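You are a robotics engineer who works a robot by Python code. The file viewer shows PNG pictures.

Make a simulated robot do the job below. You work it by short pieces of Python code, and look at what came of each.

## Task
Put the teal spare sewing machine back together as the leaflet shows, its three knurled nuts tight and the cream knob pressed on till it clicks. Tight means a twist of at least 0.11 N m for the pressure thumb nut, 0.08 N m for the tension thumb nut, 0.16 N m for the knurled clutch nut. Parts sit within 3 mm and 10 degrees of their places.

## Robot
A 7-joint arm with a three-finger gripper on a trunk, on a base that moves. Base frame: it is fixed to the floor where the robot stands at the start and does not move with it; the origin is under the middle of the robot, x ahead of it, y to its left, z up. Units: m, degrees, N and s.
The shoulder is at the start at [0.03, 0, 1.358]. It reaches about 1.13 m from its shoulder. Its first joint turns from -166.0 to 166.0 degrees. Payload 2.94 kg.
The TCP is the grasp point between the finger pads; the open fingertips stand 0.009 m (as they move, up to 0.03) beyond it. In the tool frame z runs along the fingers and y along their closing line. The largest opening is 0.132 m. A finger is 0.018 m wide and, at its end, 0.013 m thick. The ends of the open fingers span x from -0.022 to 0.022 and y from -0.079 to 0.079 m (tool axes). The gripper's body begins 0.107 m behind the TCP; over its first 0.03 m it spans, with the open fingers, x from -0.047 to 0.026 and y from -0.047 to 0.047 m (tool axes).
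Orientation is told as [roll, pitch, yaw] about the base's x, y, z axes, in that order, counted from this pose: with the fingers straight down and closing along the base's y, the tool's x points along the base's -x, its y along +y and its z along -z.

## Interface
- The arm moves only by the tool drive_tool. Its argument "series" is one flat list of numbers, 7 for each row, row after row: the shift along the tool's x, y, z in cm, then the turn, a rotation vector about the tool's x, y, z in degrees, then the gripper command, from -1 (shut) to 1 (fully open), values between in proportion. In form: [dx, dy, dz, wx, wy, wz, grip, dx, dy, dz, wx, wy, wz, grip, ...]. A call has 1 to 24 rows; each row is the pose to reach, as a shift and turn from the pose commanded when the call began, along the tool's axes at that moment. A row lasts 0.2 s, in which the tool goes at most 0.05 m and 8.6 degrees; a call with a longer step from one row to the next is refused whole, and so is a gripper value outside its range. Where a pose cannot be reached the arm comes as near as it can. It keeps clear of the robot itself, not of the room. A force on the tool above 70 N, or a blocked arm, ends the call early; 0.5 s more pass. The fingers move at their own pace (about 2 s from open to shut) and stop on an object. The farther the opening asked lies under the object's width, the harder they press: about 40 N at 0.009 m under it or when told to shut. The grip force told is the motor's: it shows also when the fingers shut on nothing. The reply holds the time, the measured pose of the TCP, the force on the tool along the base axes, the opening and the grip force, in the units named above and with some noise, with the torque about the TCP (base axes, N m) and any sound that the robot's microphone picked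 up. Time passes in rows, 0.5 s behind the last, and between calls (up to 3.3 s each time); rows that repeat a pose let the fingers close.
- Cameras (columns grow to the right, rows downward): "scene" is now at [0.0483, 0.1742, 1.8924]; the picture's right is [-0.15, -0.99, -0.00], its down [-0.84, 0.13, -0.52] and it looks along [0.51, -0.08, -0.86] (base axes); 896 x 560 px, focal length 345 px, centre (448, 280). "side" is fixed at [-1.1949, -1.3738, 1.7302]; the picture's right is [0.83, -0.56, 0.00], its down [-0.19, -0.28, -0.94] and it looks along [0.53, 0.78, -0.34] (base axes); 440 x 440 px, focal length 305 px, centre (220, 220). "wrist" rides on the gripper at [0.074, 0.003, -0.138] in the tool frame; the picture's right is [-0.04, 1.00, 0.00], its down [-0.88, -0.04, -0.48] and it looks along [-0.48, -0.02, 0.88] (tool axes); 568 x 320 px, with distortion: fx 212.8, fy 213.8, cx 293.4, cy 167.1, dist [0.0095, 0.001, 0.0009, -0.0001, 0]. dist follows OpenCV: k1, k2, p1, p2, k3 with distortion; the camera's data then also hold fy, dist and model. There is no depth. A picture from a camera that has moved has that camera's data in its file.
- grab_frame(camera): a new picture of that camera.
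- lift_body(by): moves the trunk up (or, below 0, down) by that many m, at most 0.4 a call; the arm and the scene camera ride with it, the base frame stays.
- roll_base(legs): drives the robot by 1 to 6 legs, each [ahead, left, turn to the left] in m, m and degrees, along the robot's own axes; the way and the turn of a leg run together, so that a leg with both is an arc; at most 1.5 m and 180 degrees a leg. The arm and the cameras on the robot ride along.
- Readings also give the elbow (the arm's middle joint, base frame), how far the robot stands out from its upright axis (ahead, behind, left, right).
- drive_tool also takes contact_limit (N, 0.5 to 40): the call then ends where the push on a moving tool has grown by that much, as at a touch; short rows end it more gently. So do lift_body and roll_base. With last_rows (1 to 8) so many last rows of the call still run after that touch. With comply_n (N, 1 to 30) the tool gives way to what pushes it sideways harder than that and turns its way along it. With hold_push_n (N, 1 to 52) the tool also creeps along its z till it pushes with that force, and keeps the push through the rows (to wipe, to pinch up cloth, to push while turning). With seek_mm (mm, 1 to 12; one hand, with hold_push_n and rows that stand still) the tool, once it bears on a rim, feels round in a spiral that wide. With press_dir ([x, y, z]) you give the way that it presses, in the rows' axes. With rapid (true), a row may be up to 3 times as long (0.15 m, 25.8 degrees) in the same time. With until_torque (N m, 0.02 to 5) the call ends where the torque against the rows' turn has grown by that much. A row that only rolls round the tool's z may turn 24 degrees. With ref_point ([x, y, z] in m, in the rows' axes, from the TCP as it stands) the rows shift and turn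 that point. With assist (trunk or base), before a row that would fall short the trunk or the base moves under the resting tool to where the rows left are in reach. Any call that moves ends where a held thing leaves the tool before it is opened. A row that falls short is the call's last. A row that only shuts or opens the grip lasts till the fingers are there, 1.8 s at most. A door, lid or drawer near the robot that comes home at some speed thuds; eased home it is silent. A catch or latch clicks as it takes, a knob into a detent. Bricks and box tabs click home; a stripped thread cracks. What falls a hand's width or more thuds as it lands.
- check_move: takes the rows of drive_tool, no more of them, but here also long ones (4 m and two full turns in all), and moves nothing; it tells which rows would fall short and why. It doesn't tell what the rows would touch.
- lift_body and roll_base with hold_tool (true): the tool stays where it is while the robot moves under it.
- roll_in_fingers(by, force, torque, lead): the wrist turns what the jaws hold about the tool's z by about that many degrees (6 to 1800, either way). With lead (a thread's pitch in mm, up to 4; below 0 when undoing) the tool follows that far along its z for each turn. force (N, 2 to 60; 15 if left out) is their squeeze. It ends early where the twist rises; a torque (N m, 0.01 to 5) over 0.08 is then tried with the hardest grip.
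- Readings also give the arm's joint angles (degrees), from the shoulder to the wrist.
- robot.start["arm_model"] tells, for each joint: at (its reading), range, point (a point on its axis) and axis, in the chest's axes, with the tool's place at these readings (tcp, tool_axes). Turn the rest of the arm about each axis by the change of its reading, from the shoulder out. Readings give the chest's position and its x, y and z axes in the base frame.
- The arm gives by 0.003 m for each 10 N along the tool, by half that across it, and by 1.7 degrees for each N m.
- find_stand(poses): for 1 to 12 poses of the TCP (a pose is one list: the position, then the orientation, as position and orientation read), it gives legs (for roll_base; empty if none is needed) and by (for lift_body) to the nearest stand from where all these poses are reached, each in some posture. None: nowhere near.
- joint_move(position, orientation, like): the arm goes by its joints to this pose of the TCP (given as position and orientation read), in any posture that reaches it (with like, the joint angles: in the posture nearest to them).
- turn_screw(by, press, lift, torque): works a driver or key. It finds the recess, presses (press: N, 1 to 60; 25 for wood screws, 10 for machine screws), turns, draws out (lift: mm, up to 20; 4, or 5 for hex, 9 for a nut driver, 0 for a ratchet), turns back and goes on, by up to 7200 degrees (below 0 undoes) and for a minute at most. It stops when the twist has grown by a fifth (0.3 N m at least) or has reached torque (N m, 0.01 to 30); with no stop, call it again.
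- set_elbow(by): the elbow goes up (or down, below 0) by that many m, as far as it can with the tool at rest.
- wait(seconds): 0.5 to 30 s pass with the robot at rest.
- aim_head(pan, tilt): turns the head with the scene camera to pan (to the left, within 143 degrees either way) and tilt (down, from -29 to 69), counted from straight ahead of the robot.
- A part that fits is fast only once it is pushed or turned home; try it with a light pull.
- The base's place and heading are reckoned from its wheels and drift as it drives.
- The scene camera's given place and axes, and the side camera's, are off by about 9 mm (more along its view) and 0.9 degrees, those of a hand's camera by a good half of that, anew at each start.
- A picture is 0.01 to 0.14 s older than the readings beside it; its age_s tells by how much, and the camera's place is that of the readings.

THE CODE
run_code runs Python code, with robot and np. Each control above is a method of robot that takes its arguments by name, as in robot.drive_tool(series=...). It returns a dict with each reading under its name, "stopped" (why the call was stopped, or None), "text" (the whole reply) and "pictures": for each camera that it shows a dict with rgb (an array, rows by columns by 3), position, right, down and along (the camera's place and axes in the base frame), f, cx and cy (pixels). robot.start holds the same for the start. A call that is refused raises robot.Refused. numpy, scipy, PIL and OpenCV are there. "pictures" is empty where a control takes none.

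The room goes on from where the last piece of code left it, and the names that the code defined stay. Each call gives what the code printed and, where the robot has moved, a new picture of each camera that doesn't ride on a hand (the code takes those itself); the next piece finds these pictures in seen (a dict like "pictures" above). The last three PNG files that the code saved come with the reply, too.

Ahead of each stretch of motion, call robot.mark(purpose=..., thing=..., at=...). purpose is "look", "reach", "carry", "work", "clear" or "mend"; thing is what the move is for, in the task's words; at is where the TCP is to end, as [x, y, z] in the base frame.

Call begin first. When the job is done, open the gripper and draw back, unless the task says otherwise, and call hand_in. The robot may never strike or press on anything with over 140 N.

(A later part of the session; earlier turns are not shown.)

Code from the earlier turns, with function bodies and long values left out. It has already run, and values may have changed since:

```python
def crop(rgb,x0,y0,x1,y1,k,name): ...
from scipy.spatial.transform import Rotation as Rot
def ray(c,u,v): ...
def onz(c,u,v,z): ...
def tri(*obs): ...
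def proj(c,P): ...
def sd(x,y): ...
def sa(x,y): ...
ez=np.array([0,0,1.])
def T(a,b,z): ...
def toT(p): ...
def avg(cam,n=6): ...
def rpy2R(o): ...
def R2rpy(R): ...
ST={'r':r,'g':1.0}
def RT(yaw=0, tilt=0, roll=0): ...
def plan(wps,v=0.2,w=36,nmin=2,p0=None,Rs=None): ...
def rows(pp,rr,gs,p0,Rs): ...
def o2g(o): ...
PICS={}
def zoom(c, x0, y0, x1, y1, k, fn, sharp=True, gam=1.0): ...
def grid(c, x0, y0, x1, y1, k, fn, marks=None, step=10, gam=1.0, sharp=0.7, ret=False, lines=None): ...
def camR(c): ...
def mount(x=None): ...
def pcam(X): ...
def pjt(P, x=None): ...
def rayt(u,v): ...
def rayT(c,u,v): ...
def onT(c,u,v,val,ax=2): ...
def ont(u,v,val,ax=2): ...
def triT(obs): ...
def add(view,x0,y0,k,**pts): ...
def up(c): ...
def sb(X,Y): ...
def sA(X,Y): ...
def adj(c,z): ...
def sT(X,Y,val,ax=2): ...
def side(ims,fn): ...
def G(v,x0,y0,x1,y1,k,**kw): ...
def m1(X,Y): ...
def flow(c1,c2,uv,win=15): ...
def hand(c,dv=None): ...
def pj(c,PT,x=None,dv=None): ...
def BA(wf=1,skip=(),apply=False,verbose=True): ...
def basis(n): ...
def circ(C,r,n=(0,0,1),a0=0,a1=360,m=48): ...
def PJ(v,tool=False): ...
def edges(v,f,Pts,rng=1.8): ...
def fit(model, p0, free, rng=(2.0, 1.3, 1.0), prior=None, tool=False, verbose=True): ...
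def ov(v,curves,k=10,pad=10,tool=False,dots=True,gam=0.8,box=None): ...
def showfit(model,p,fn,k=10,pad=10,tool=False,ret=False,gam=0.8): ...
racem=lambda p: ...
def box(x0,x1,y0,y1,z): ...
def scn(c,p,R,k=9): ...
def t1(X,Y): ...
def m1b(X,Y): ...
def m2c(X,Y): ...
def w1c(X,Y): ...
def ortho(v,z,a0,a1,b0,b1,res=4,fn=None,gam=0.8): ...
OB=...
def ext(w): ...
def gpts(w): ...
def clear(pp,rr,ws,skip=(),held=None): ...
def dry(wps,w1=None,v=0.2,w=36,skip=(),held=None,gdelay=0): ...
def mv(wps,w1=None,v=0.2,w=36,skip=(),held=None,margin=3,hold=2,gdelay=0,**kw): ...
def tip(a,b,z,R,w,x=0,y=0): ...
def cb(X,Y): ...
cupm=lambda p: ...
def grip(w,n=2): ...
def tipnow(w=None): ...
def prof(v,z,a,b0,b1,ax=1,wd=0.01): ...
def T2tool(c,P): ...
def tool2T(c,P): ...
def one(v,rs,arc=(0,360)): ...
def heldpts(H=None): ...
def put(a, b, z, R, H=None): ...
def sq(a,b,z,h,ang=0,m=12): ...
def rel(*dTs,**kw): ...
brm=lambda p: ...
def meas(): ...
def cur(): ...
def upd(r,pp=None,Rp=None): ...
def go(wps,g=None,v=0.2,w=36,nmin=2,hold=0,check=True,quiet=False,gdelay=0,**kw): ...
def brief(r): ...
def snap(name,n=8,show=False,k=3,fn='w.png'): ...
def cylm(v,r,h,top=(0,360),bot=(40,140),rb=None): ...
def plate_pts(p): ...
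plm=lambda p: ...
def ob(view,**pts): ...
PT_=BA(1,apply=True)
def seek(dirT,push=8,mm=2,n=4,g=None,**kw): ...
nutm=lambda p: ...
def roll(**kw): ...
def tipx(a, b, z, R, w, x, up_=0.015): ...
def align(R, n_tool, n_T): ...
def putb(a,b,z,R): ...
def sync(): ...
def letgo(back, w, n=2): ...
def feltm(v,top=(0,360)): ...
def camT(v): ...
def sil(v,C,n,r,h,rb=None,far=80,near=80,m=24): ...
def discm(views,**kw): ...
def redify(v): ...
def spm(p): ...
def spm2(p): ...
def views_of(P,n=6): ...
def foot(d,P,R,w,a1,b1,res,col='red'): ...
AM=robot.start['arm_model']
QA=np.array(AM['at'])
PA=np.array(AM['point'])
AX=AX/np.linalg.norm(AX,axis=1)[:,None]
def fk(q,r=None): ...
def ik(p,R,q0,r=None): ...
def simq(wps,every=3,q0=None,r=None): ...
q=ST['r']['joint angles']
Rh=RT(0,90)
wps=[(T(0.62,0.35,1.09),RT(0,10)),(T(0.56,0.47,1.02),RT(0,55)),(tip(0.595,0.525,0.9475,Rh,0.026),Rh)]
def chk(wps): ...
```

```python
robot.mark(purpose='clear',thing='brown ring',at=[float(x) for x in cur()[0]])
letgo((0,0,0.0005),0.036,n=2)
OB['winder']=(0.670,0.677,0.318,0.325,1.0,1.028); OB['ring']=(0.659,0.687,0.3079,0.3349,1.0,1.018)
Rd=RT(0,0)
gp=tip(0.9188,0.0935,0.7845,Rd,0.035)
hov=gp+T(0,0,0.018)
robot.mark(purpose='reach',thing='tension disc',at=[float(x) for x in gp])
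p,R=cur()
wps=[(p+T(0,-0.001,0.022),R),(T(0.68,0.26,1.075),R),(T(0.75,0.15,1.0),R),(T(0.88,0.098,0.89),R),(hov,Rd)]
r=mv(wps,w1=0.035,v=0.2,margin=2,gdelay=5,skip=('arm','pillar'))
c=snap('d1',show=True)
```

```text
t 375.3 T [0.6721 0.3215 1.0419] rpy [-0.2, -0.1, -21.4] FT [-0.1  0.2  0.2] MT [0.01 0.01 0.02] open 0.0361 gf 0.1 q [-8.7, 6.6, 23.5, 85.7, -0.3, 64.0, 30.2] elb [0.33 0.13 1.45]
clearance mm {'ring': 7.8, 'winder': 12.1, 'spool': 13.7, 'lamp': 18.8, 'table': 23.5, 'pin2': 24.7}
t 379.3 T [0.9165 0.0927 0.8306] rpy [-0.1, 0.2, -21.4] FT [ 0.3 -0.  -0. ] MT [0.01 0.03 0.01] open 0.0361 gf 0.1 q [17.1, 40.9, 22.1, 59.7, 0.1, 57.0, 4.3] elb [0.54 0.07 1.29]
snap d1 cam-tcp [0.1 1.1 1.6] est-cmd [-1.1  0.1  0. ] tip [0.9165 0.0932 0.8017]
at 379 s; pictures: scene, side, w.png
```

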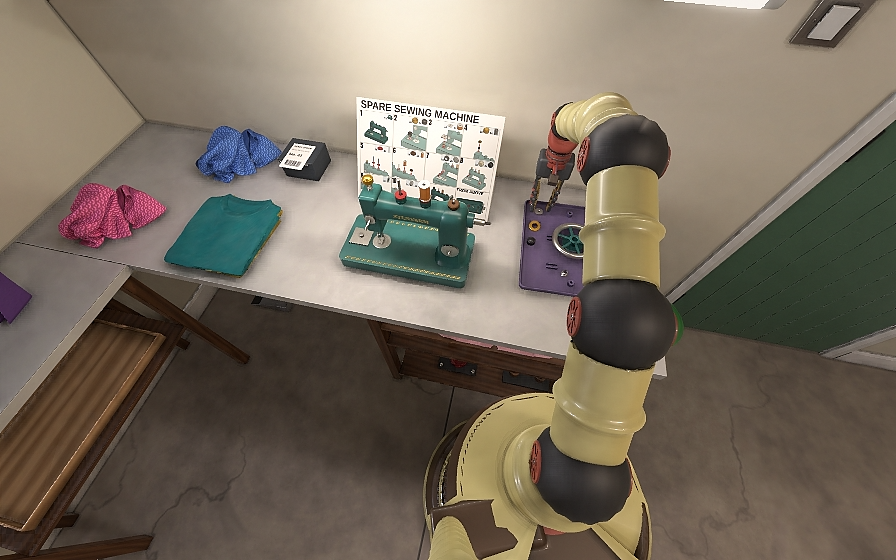

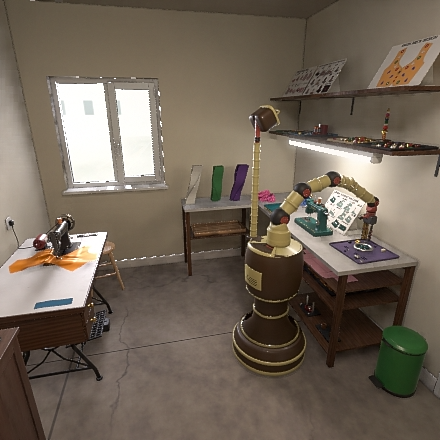

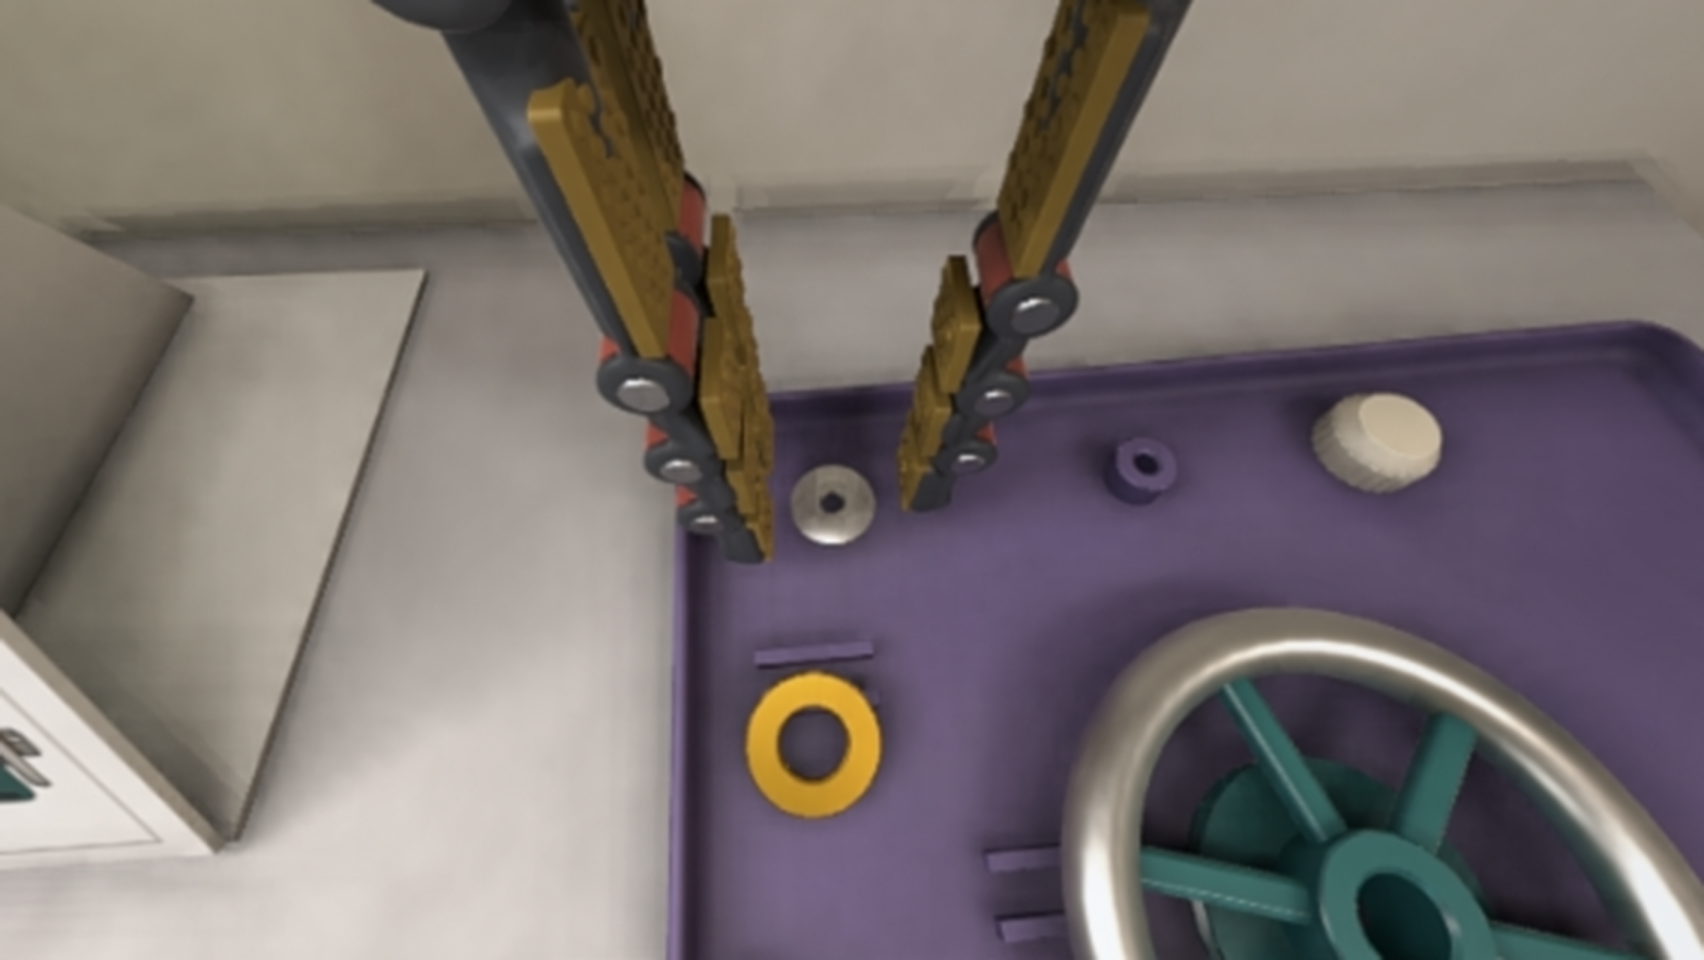

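```python
pd=fit(one('d1',['ro']),dict(a=0.9195,b=0.0937,z=0.7845,ro=0.013),['a','b','ro'],rng=(2,1.3,1.0))
print(T2tool(c,[pd['a'],pd['b'],pd['z']]))
gp=tip(pd['a'],pd['b'],0.7815,Rd,0.036,x=-0.001)
r=go([(gp+T(0,0,0.012),Rd),(gp,Rd)],v=0.015,hold=2,check=False,contact_limit=2)
c=snap('d2')
pd2=fit(one('d2',['ro']),dict(pd),['a','b'],rng=(2,1.3,1.0))
print(T2tool(c,[pd2['a'],pd2['b'],pd2['z']]))
showfit(one('d2',['ro']),pd2,'a.png',k=12,pad=22)
```

```text
{'a': 0.9186, 'b': 0.094, 'z': 0.7845, 'ro': 0.0131} rms px 0.15
[-0.0021  0.0007  0.0469]
t 381.4 T [0.9188 0.0945 0.8137] rpy [-0.1, 0.2, -21.4] FT [-0.3  0.3 -0.2] MT [0.01 0.03 0.01] open 0.0361 gf 0.0 q [17.0, 42.3, 22.4, 59.2, 0.1, 55.9, 4.4] elb [0.55 0.06 1.28]
   >> stopped in row 8: the force on the tool changed by as much as was asked; the commanded pose now lies on the row's line, as far along as the tool got
snap d2 cam-tcp [-0.5  0.9  1.3] est-cmd [-0.2  0.4  0.6] tip [0.9185 0.095  0.7846]
{'a': 0.919, 'b': 0.094, 'z': 0.7845, 'ro': 0.0131} rms px 0.12
[-0.0004 -0.001   0.0298]
at 381 s; pictures: scene, side, a.png
```

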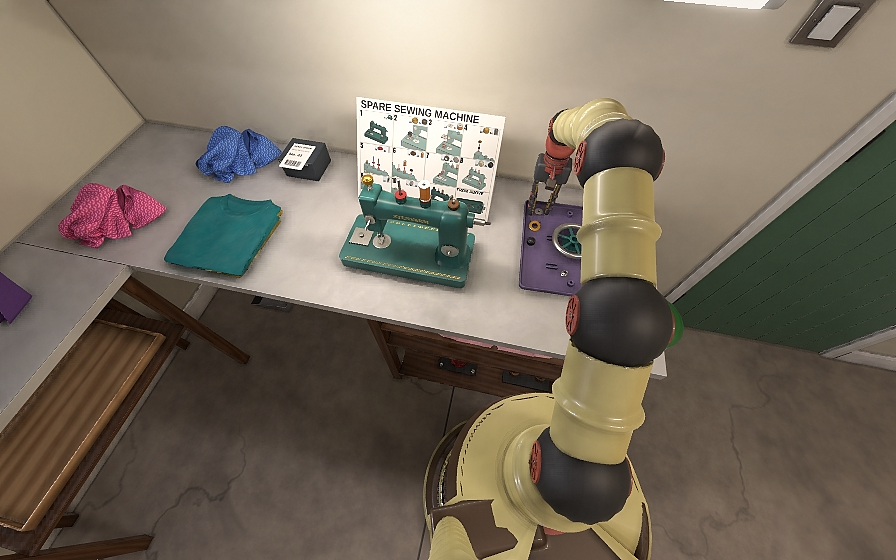

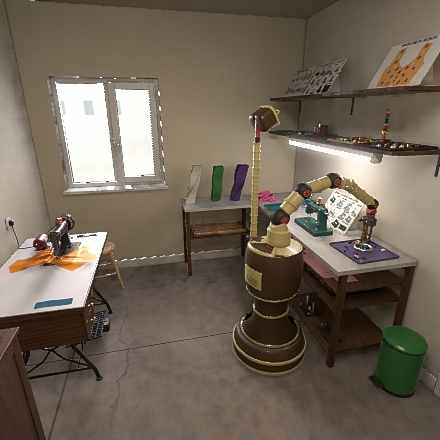

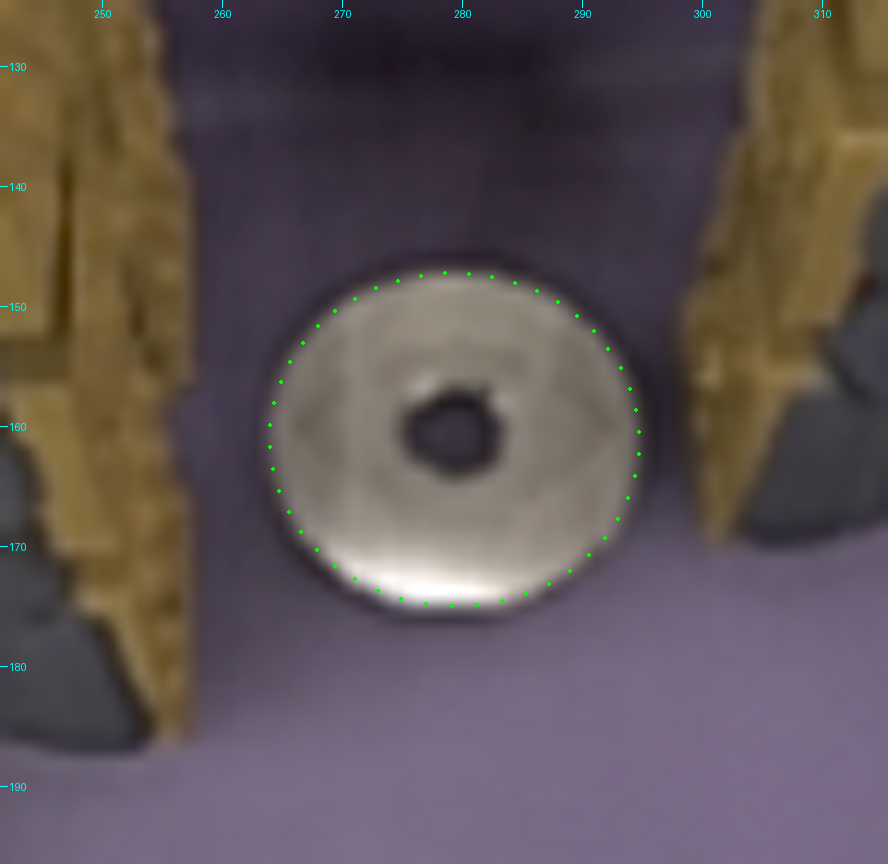

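```python
g=o2g(0.0228)
r=upd(robot.drive_tool(series=[0,0,0.05,0,0,0,ST['g']]+[0,0,0.05,0,0,0,g]*4)); ST['g']=g; brief(r)
c=snap('d3')
dm=lambda v:(lambda p:[(v,circ([p['a'],p['b'],p['z']],p['ro'],[p['na'],p['nb'],1]))])
pd3=fit(discm(['d3'],far=62,near=62),dict(pd2,na=0,nb=0,h=0),['a','b'],rng=(2,1.3,1.0))
print(T2tool(c,[pd3['a'],pd3['b'],pd3['z']]))
showfit(discm(['d3'],far=62,near=62),pd3,'a.png',k=12,pad=22)
```

```text
t 382.9 T [0.9177 0.0929 0.8137] rpy [0.0, 0.3, -21.4] FT [ 0.2 -0.1  0. ] MT [-0.01 -0.03  0.01] open 0.0248 gf 7.5 q [17.0, 42.2, 22.5, 59.3, 0.2, 55.9, 4.3] elb [0.55 0.06 1.29]
snap d3 cam-tcp [0.7 1.7 0.5] est-cmd [-0.5 -1.2 -0.4] tip [0.9179 0.0938 0.7838]
{'a': 0.9191, 'b': 0.0941, 'z': 0.7845, 'ro': 0.0131, 'na': 0.0, 'nb': 0.0, 'h': 0.0} rms px 0.11
[-0.0011  0.0003  0.0295]
at 383 s; pictures: scene, side, a.png
```

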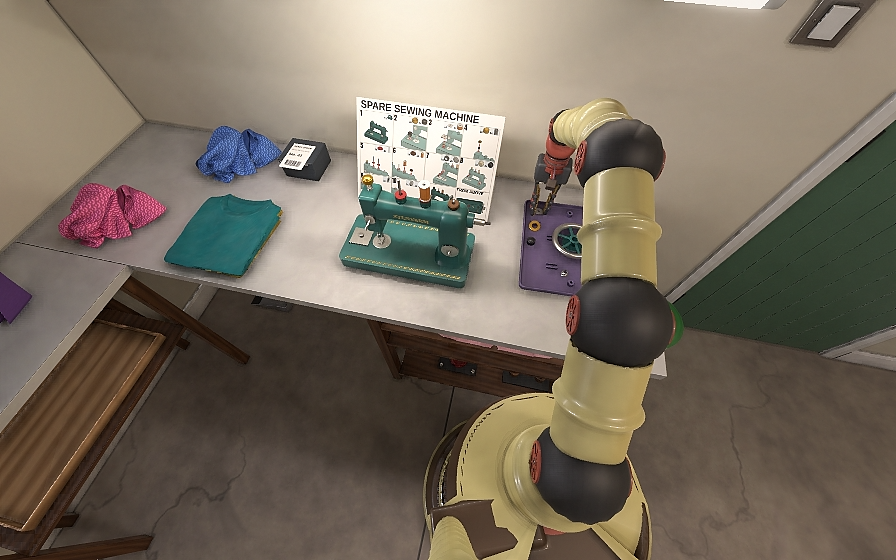

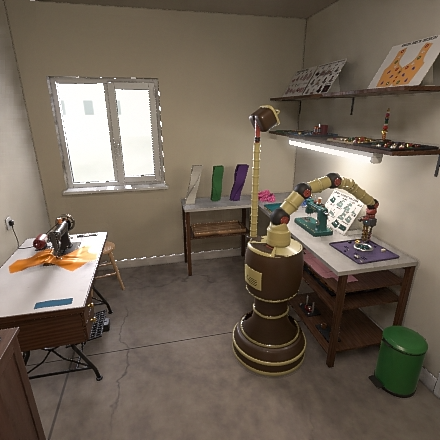

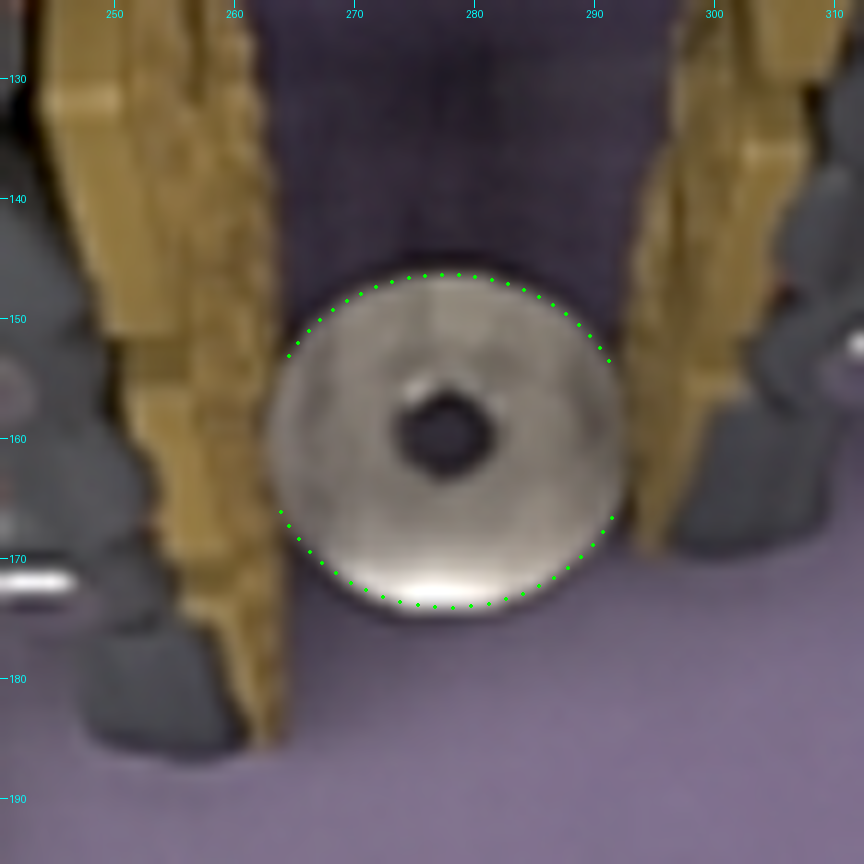

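```python
HELD={'c':T2tool(c,[pd3['a'],pd3['b'],pd3['z']]),'n':hand(c)[1].T@ez,'h':0.0015,'r':0.013}
HELD['b']=HELD['c']-HELD['n']*0.0015
Rh=RT(0,90,-90)
ST_TIP=np.array([0.6029,0.5251,0.9479])
robot.mark(purpose='carry',thing='tension disc',at=[float(x) for x in put(0.635,0.525,0.9475,Rh)])
r=rel((-0.003,0,0.025),v=0.08,hold=1)
c=snap('d4')
ov('d4',[circ(tool2T(c,HELD['c']),0.0131)],k=12,pad=20).save('a.png')
def RH(tilt,yaw): return RT(0,tilt,-yaw)
pre=put(ST_TIP[0]-0.032,ST_TIP[1],ST_TIP[2],Rh)
wpsS=[(T(0.86,0.10,0.90),RH(3,10)),(T(0.70,0.14,0.965),RH(15,35)),(T(0.565,0.27,0.985),RH(42,62)),(T(0.528,0.44,0.962),RH(75,84)),(pre,Rh)]
Q=simq(wpsS,every=2); print(dry(wpsS,held=heldpts()))
```

```text
t 383.8 T [0.9168 0.0937 0.839 ] rpy [0.0, 0.2, -21.4] FT [-0.3 -1.3  0. ] MT [ 0.03 -0.01 -0.01] open 0.0248 gf 7.8 q [17.0, 40.4, 21.9, 59.9, 0.1, 57.6, 4.3] elb [0.54 0.06 1.3 ]
snap d4 cam-tcp [-1.  -0.5  0. ] est-cmd [ 0.4 -0.2  0. ] tip [0.9163 0.0935 0.8089]
0 [0.91  0.094 0.848] [17. 39. 22. 61.  0. 57.  3.] elb [0.54 0.07 1.3 ] wr [0.91 0.09 1.12]
2 [0.861 0.1   0.899] [16. 27. 26. 72. -0. 53. -5.] elb [0.48 0.07 1.36] wr [0.85 0.1  1.17]
4 [0.787 0.114 0.937] [ 14.  10.  30.  87.  -2.  44. -12.] elb [0.4  0.07 1.42] wr [0.75 0.12 1.2 ]
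6 [0.711 0.136 0.963] [ 10.  -4.  33. 100.  -5.  36. -18.] elb [0.31 0.07 1.46] wr [0.65 0.14 1.22]
8 [0.647 0.172 0.975] [  0. -17.  37. 112. -21.  27.  -5.] elb [0.23 0.06 1.47] wr [0.54 0.18 1.22]
10 [0.591 0.227 0.983] [-15. -31.  48. 116. -49.  28.  23.] elb [0.17 0.03 1.45] wr [0.44 0.23 1.2 ]
12 [0.559 0.285 0.985] [-31. -38.  60. 112. -69.  38.  43.] elb [0.17 0.03 1.43] wr [0.37 0.29 1.17]
14 [0.54  0.346 0.978] [-46. -35.  69. 103. -81.  53.  56.] elb [0.2  0.07 1.4 ] wr [0.31 0.35 1.12]
16 [0.529 0.412 0.967] [-54. -24.  76.  92. -89.  66.  61.] elb [0.21 0.15 1.37] wr [0.28 0.42 1.06]
18 [0.533 0.484 0.955] [-58.  -7.  78.  77. -95.  79.  60.] elb [0.22 0.23 1.31] wr [0.27 0.49 0.99]
20 [0.541 0.524 0.948] [-58.   3.  77.  68. -99.  84.  59.] elb [0.23 0.28 1.28] wr [0.27 0.52 0.95]
{'shaft': 22.5}
at 384 s; pictures: scene, side, a.png
```

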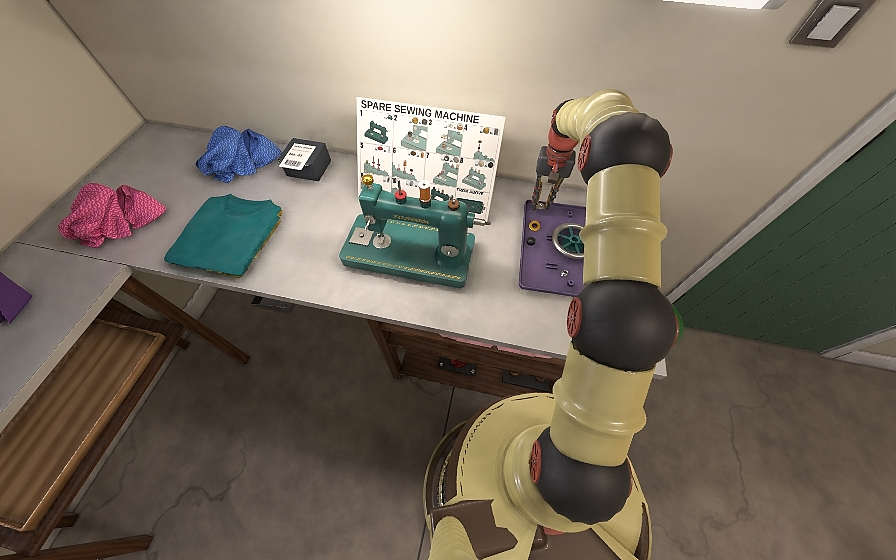

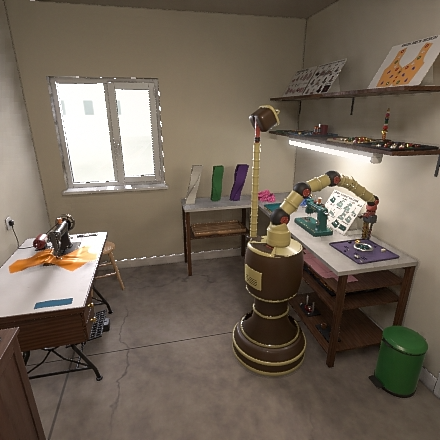

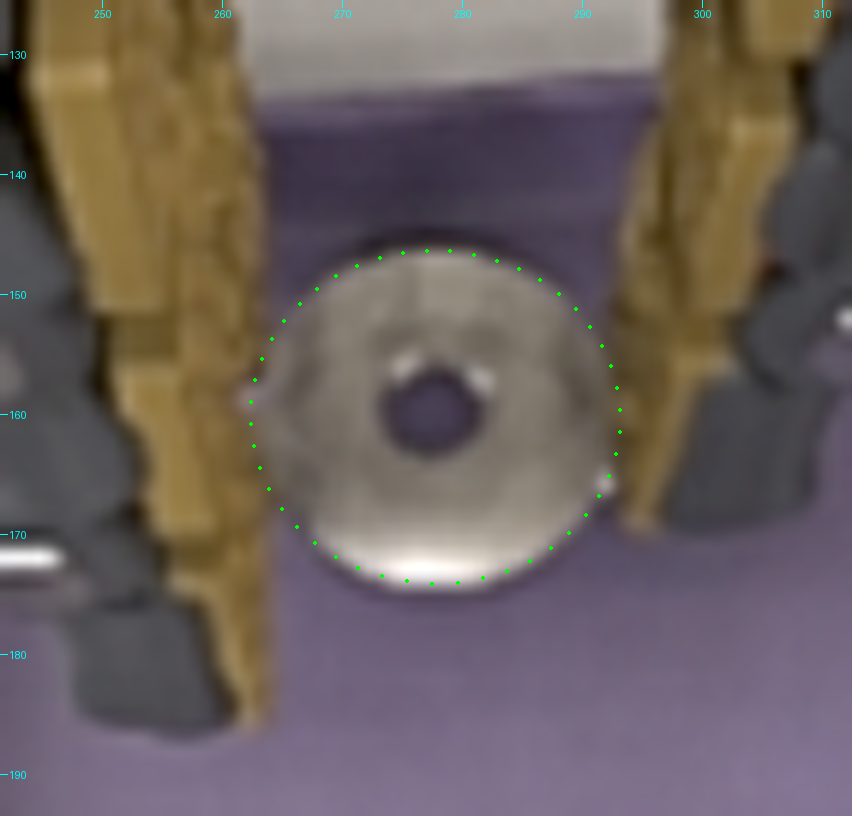

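```python
wpsS=[(T(0.86,0.10,0.90),RH(2,10)),(T(0.70,0.125,0.965),RH(10,35)),(T(0.57,0.26,0.985),RH(32,62)),(T(0.532,0.44,0.962),RH(70,84)),(pre,Rh)]
r=mv(wpsS,held=heldpts(),v=0.18,w=32,hold=3)
c=snap('d5',show=True)
```

```text
clearance mm {}
t 391.0 T [0.5397 0.5254 0.9486] rpy [-89.9, 0.1, 68.7] FT [-0.   0.3  0.1] MT [-0.02  0.02  0.04] open 0.0248 gf 6.6 q [-58.0, 6.0, 71.5, 72.7, -99.3, 84.8, 60.9] elb [0.23 0.28 1.29]
snap d5 cam-tcp [-1.9  0.6 -0.9] est-cmd [-1.8  1.  -0.3] tip [0.5689 0.5257 0.9482]
at 391 s; pictures: scene, side, w.png
```

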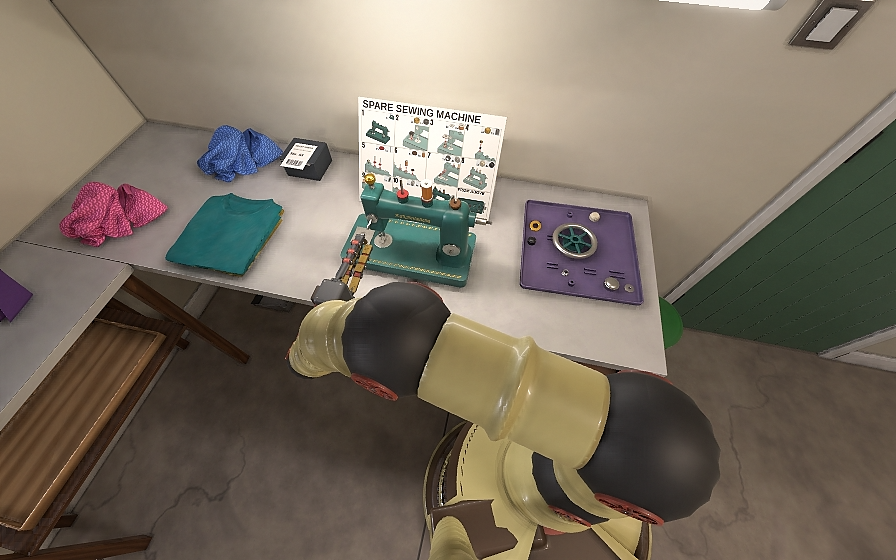

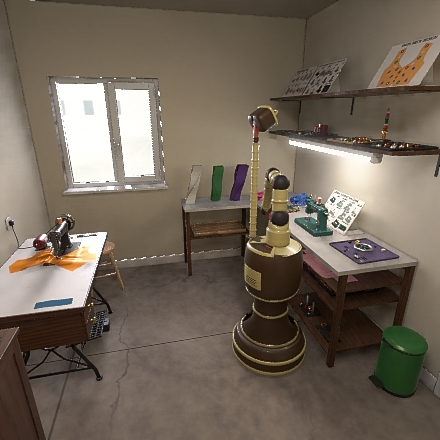

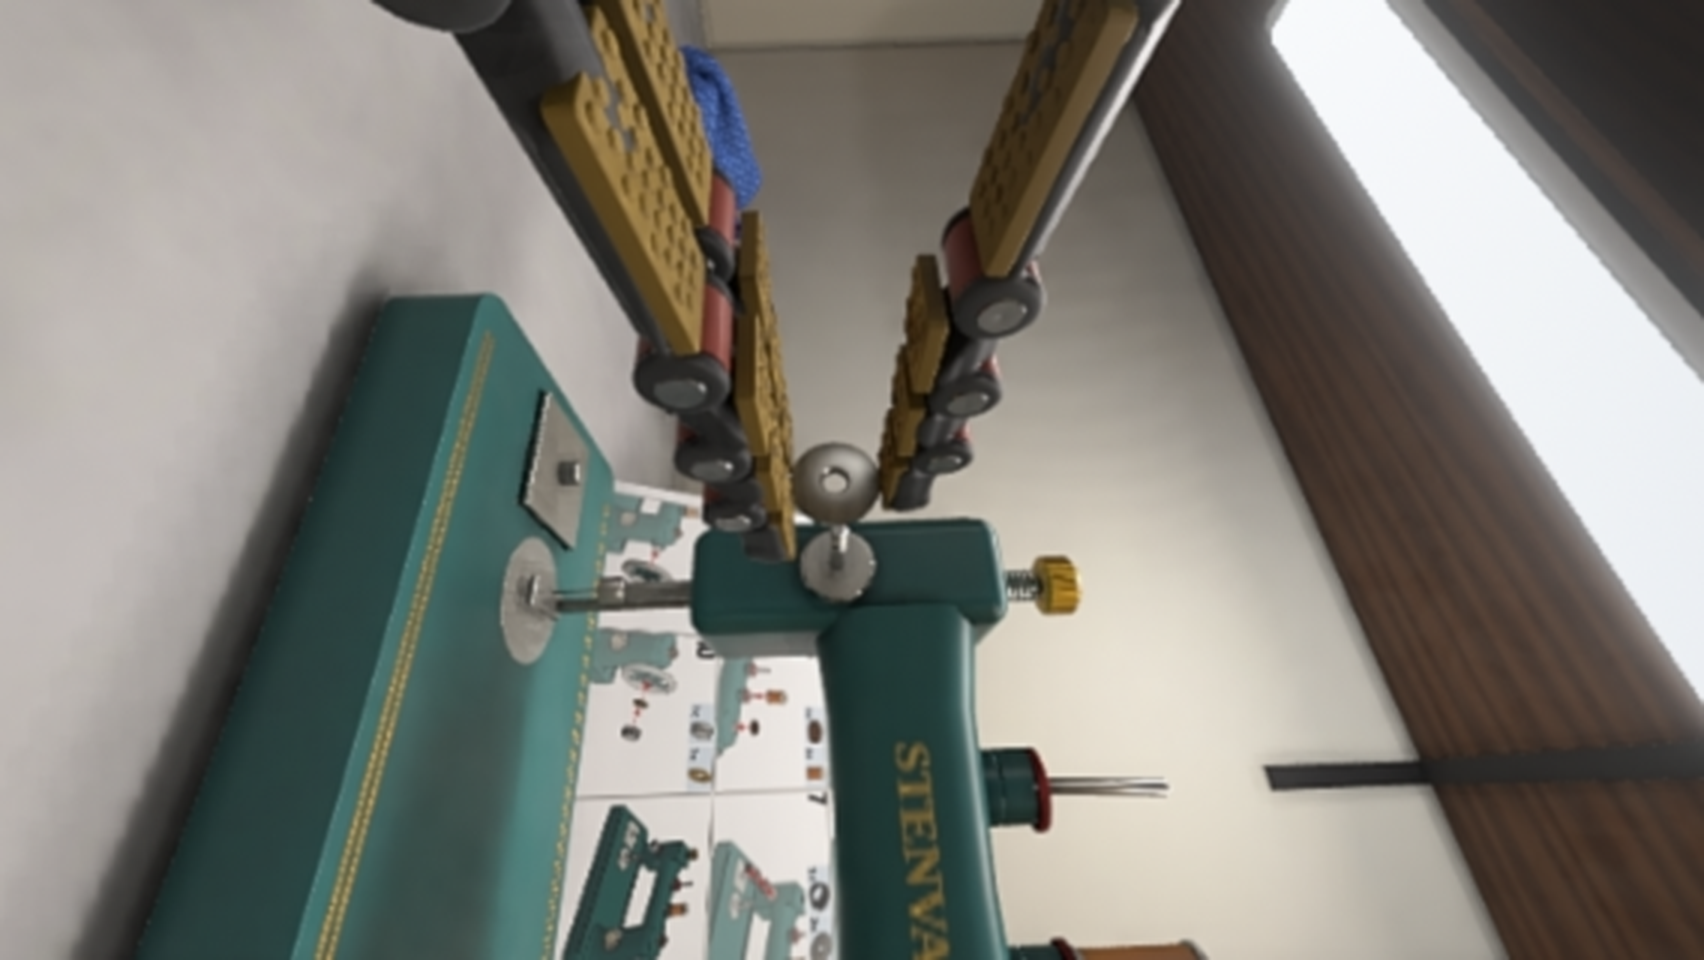

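```python
c=PICS['d5']
E1=np.array([1.,0,0])
cT=tool2T(c,HELD['c']); print(cT)
cur_=[circ(cT,0.0131,E1),circ([0.6382,0.5249,0.9472],0.013,E1),circ(ST_TIP,0.0025,E1,m=12),circ([0.6382,0.5249,0.9472],0.0025,E1,m=12)]
side([ov('d5',cur_,k=14,box=(250,138,310,208)),G('d5',250,138,310,208,14,gam=0.8)],'a.png')
G('d5',150,115,235,230,8,gam=0.7).save('b.png')
```

```text
[0.5682 0.5269 0.9479]
at 391 s; pictures: a.png, b.png
```

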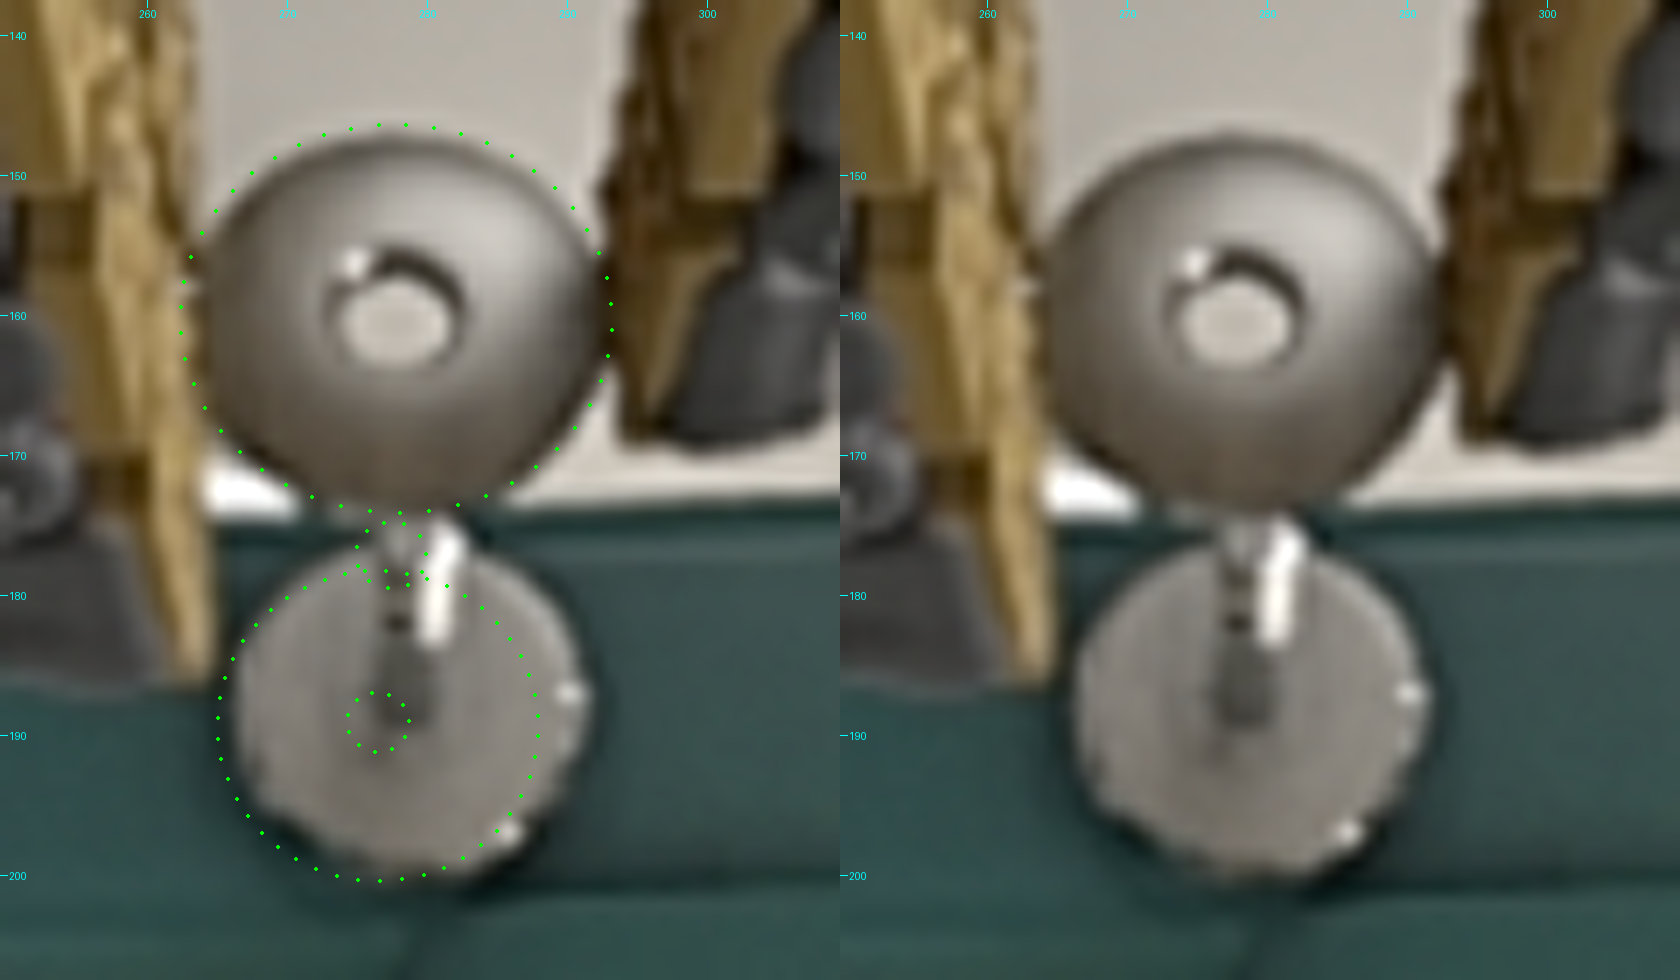

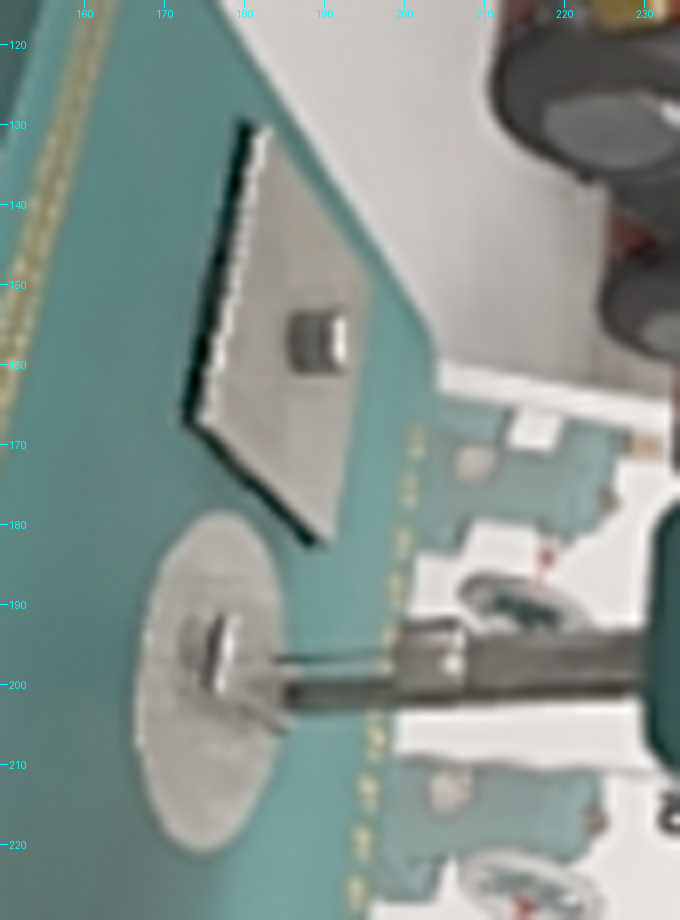

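```python
Pp=onT(PICS['d5'],187,157,0.822); print(Pp)
print(views_of(Pp,30))
ims=[]
for v in ['m1','race1','bob5','pl4','pl5','pl6']:
    u=pj(PICS[v],Pp[None])[0]; d=np.linalg.norm(camT(v)-Pp); s=0.04/d*213
    ims.append(G(v,u[0]-s,u[1]-s,u[0]+s,u[1]+s,max(1,int(600/(2*s))),gam=0.8))
print([i.size for i in ims]); side(ims[:3],'a.png'); side(ims[3:],'b.png')
```

```text
[0.6775 0.5913 0.822 ]
[(0.174, 'bob4', [271.0, 161.0]), (0.175, 'br5', [271.0, 161.0]), (0.177, 'race2', [270.0, 164.0]), (0.18, 'pl5', [272.0, 167.0]), (0.184, 'pl4', [271.0, 171.0]), (0.196, 'bob3', [270.0, 175.0]), (0.196, 'pl3', [268.0, 176.0]), (0.199, 'br4', [271.0, 176.0]), (0.201, 'race1', [271.0, 177.0]), (0.211, 'bob5', [272.0, 180.0]), (0.213, 'br6', [272.0, 180.0]), (0.215, 'race3', [271.0, 184.0]), (0.222, 'pl6', [272.0, 186.0]), (0.33, 'd5', [187.0, 157.0]), (0.374, 'fe4', [182.0, 258.0]), (0.375, 'm1', [241.0, 186.0]), (0.378, 'sp6', [236.0, 232.0]), (0.406, 'n5', [245.0, 196.0]), (0.407, 'pin6', [195.0, 226.0]), (0.407, 'pin7', [196.0, 226.0]), (0.408, 'n4', [246.0, 197.0]), (0.41, 'sp4', [240.0, 238.0]), (0.41, 'sp5', [240.0, 238.0]), (0.41, 'n6', [276.0, 179.0]), (0.414, 'fe9', [153.0, 226.0]), (0.419, 'n3', [247.0, 198.0]), (0.422, 'sp7', [242.0, 231.0]), (0.428, 'pin5', [199.0, 229.0]), (0.431, 'pin11', [160.0, 228.0]), (0.431, 'so6', [157.0, 230.0])]
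[(598, 598), (595, 595), (567, 567), (552, 558), (570, 570), (539, 539)]
at 391 s; pictures: a.png, b.png
```

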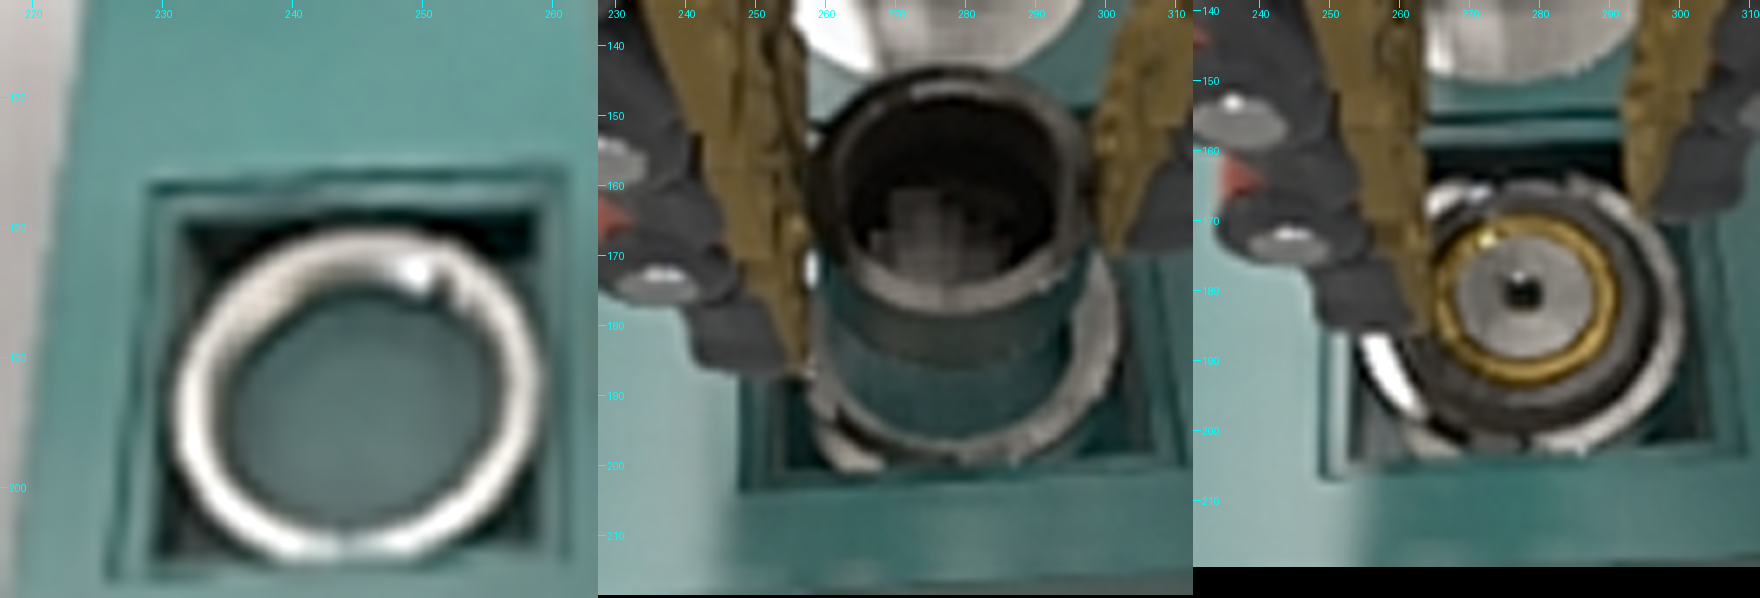

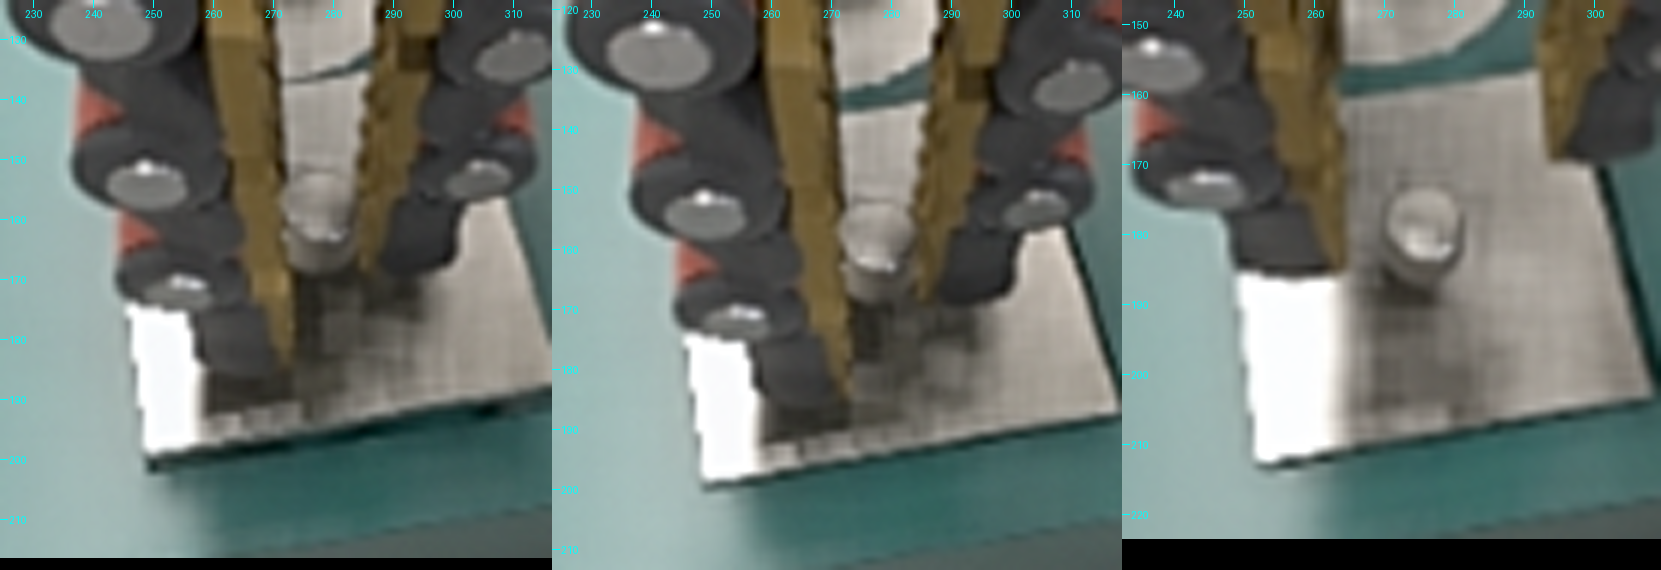

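```python
side([ortho('bob5',0.82,0.635,0.715,0.55,0.63,res=7),ortho('pl6',0.82,0.635,0.715,0.55,0.63,res=7),ortho('m1',0.82,0.635,0.715,0.55,0.63,res=7)],'a.png')
side([G('d5',165,122,205,190,14,gam=0.7),G('pl6',240,145,315,220,12,gam=0.7)],'b.png')
for v in ['pl3','pl4','pl5','pl6']: print(v,toT(PICS[v]['p']))
print(PT_.keys())
```

```text
pl3 [0.6686 0.5904 0.8711]
pl4 [0.6711 0.5897 0.8585]
pl5 [0.6717 0.5902 0.8532]
pl6 [0.6716 0.5946 0.8988]
dict_keys(['hub', 'brown', 'feltF', 'plFL', 'plNL', 'feltN', 'discN', 'rA1', 'rA2', 'rA3', 'rA4', 'rB1', 'rB3', 'rB4', 'discF', 'pinF', 'spool', 'washer', 'black', 'L0', 'L1', 'L2', 'L3', 'L4', 'L6', 'L7', 'L8', 'L9', 'L10', 'L11', 'L12', 'L13', 'L14', 'L15', 'L16', 'L17', 'L18', 'L19', 'L20', 'L21', 'L22', 'L23', 'L24', 'L25', 'wtop', 'wbase', 'ktip', 'kbase', 'gR1', 'gR2', 'cup', 'nplate', 'bob', 'pinN', 'brass', 'gL1', 'gL2', 'pFL', 'pNL', 'bar', 'barb', 'boss1', 'stip', 'sbase', 'shend'])
at 391 s; pictures: a.png, b.png
```

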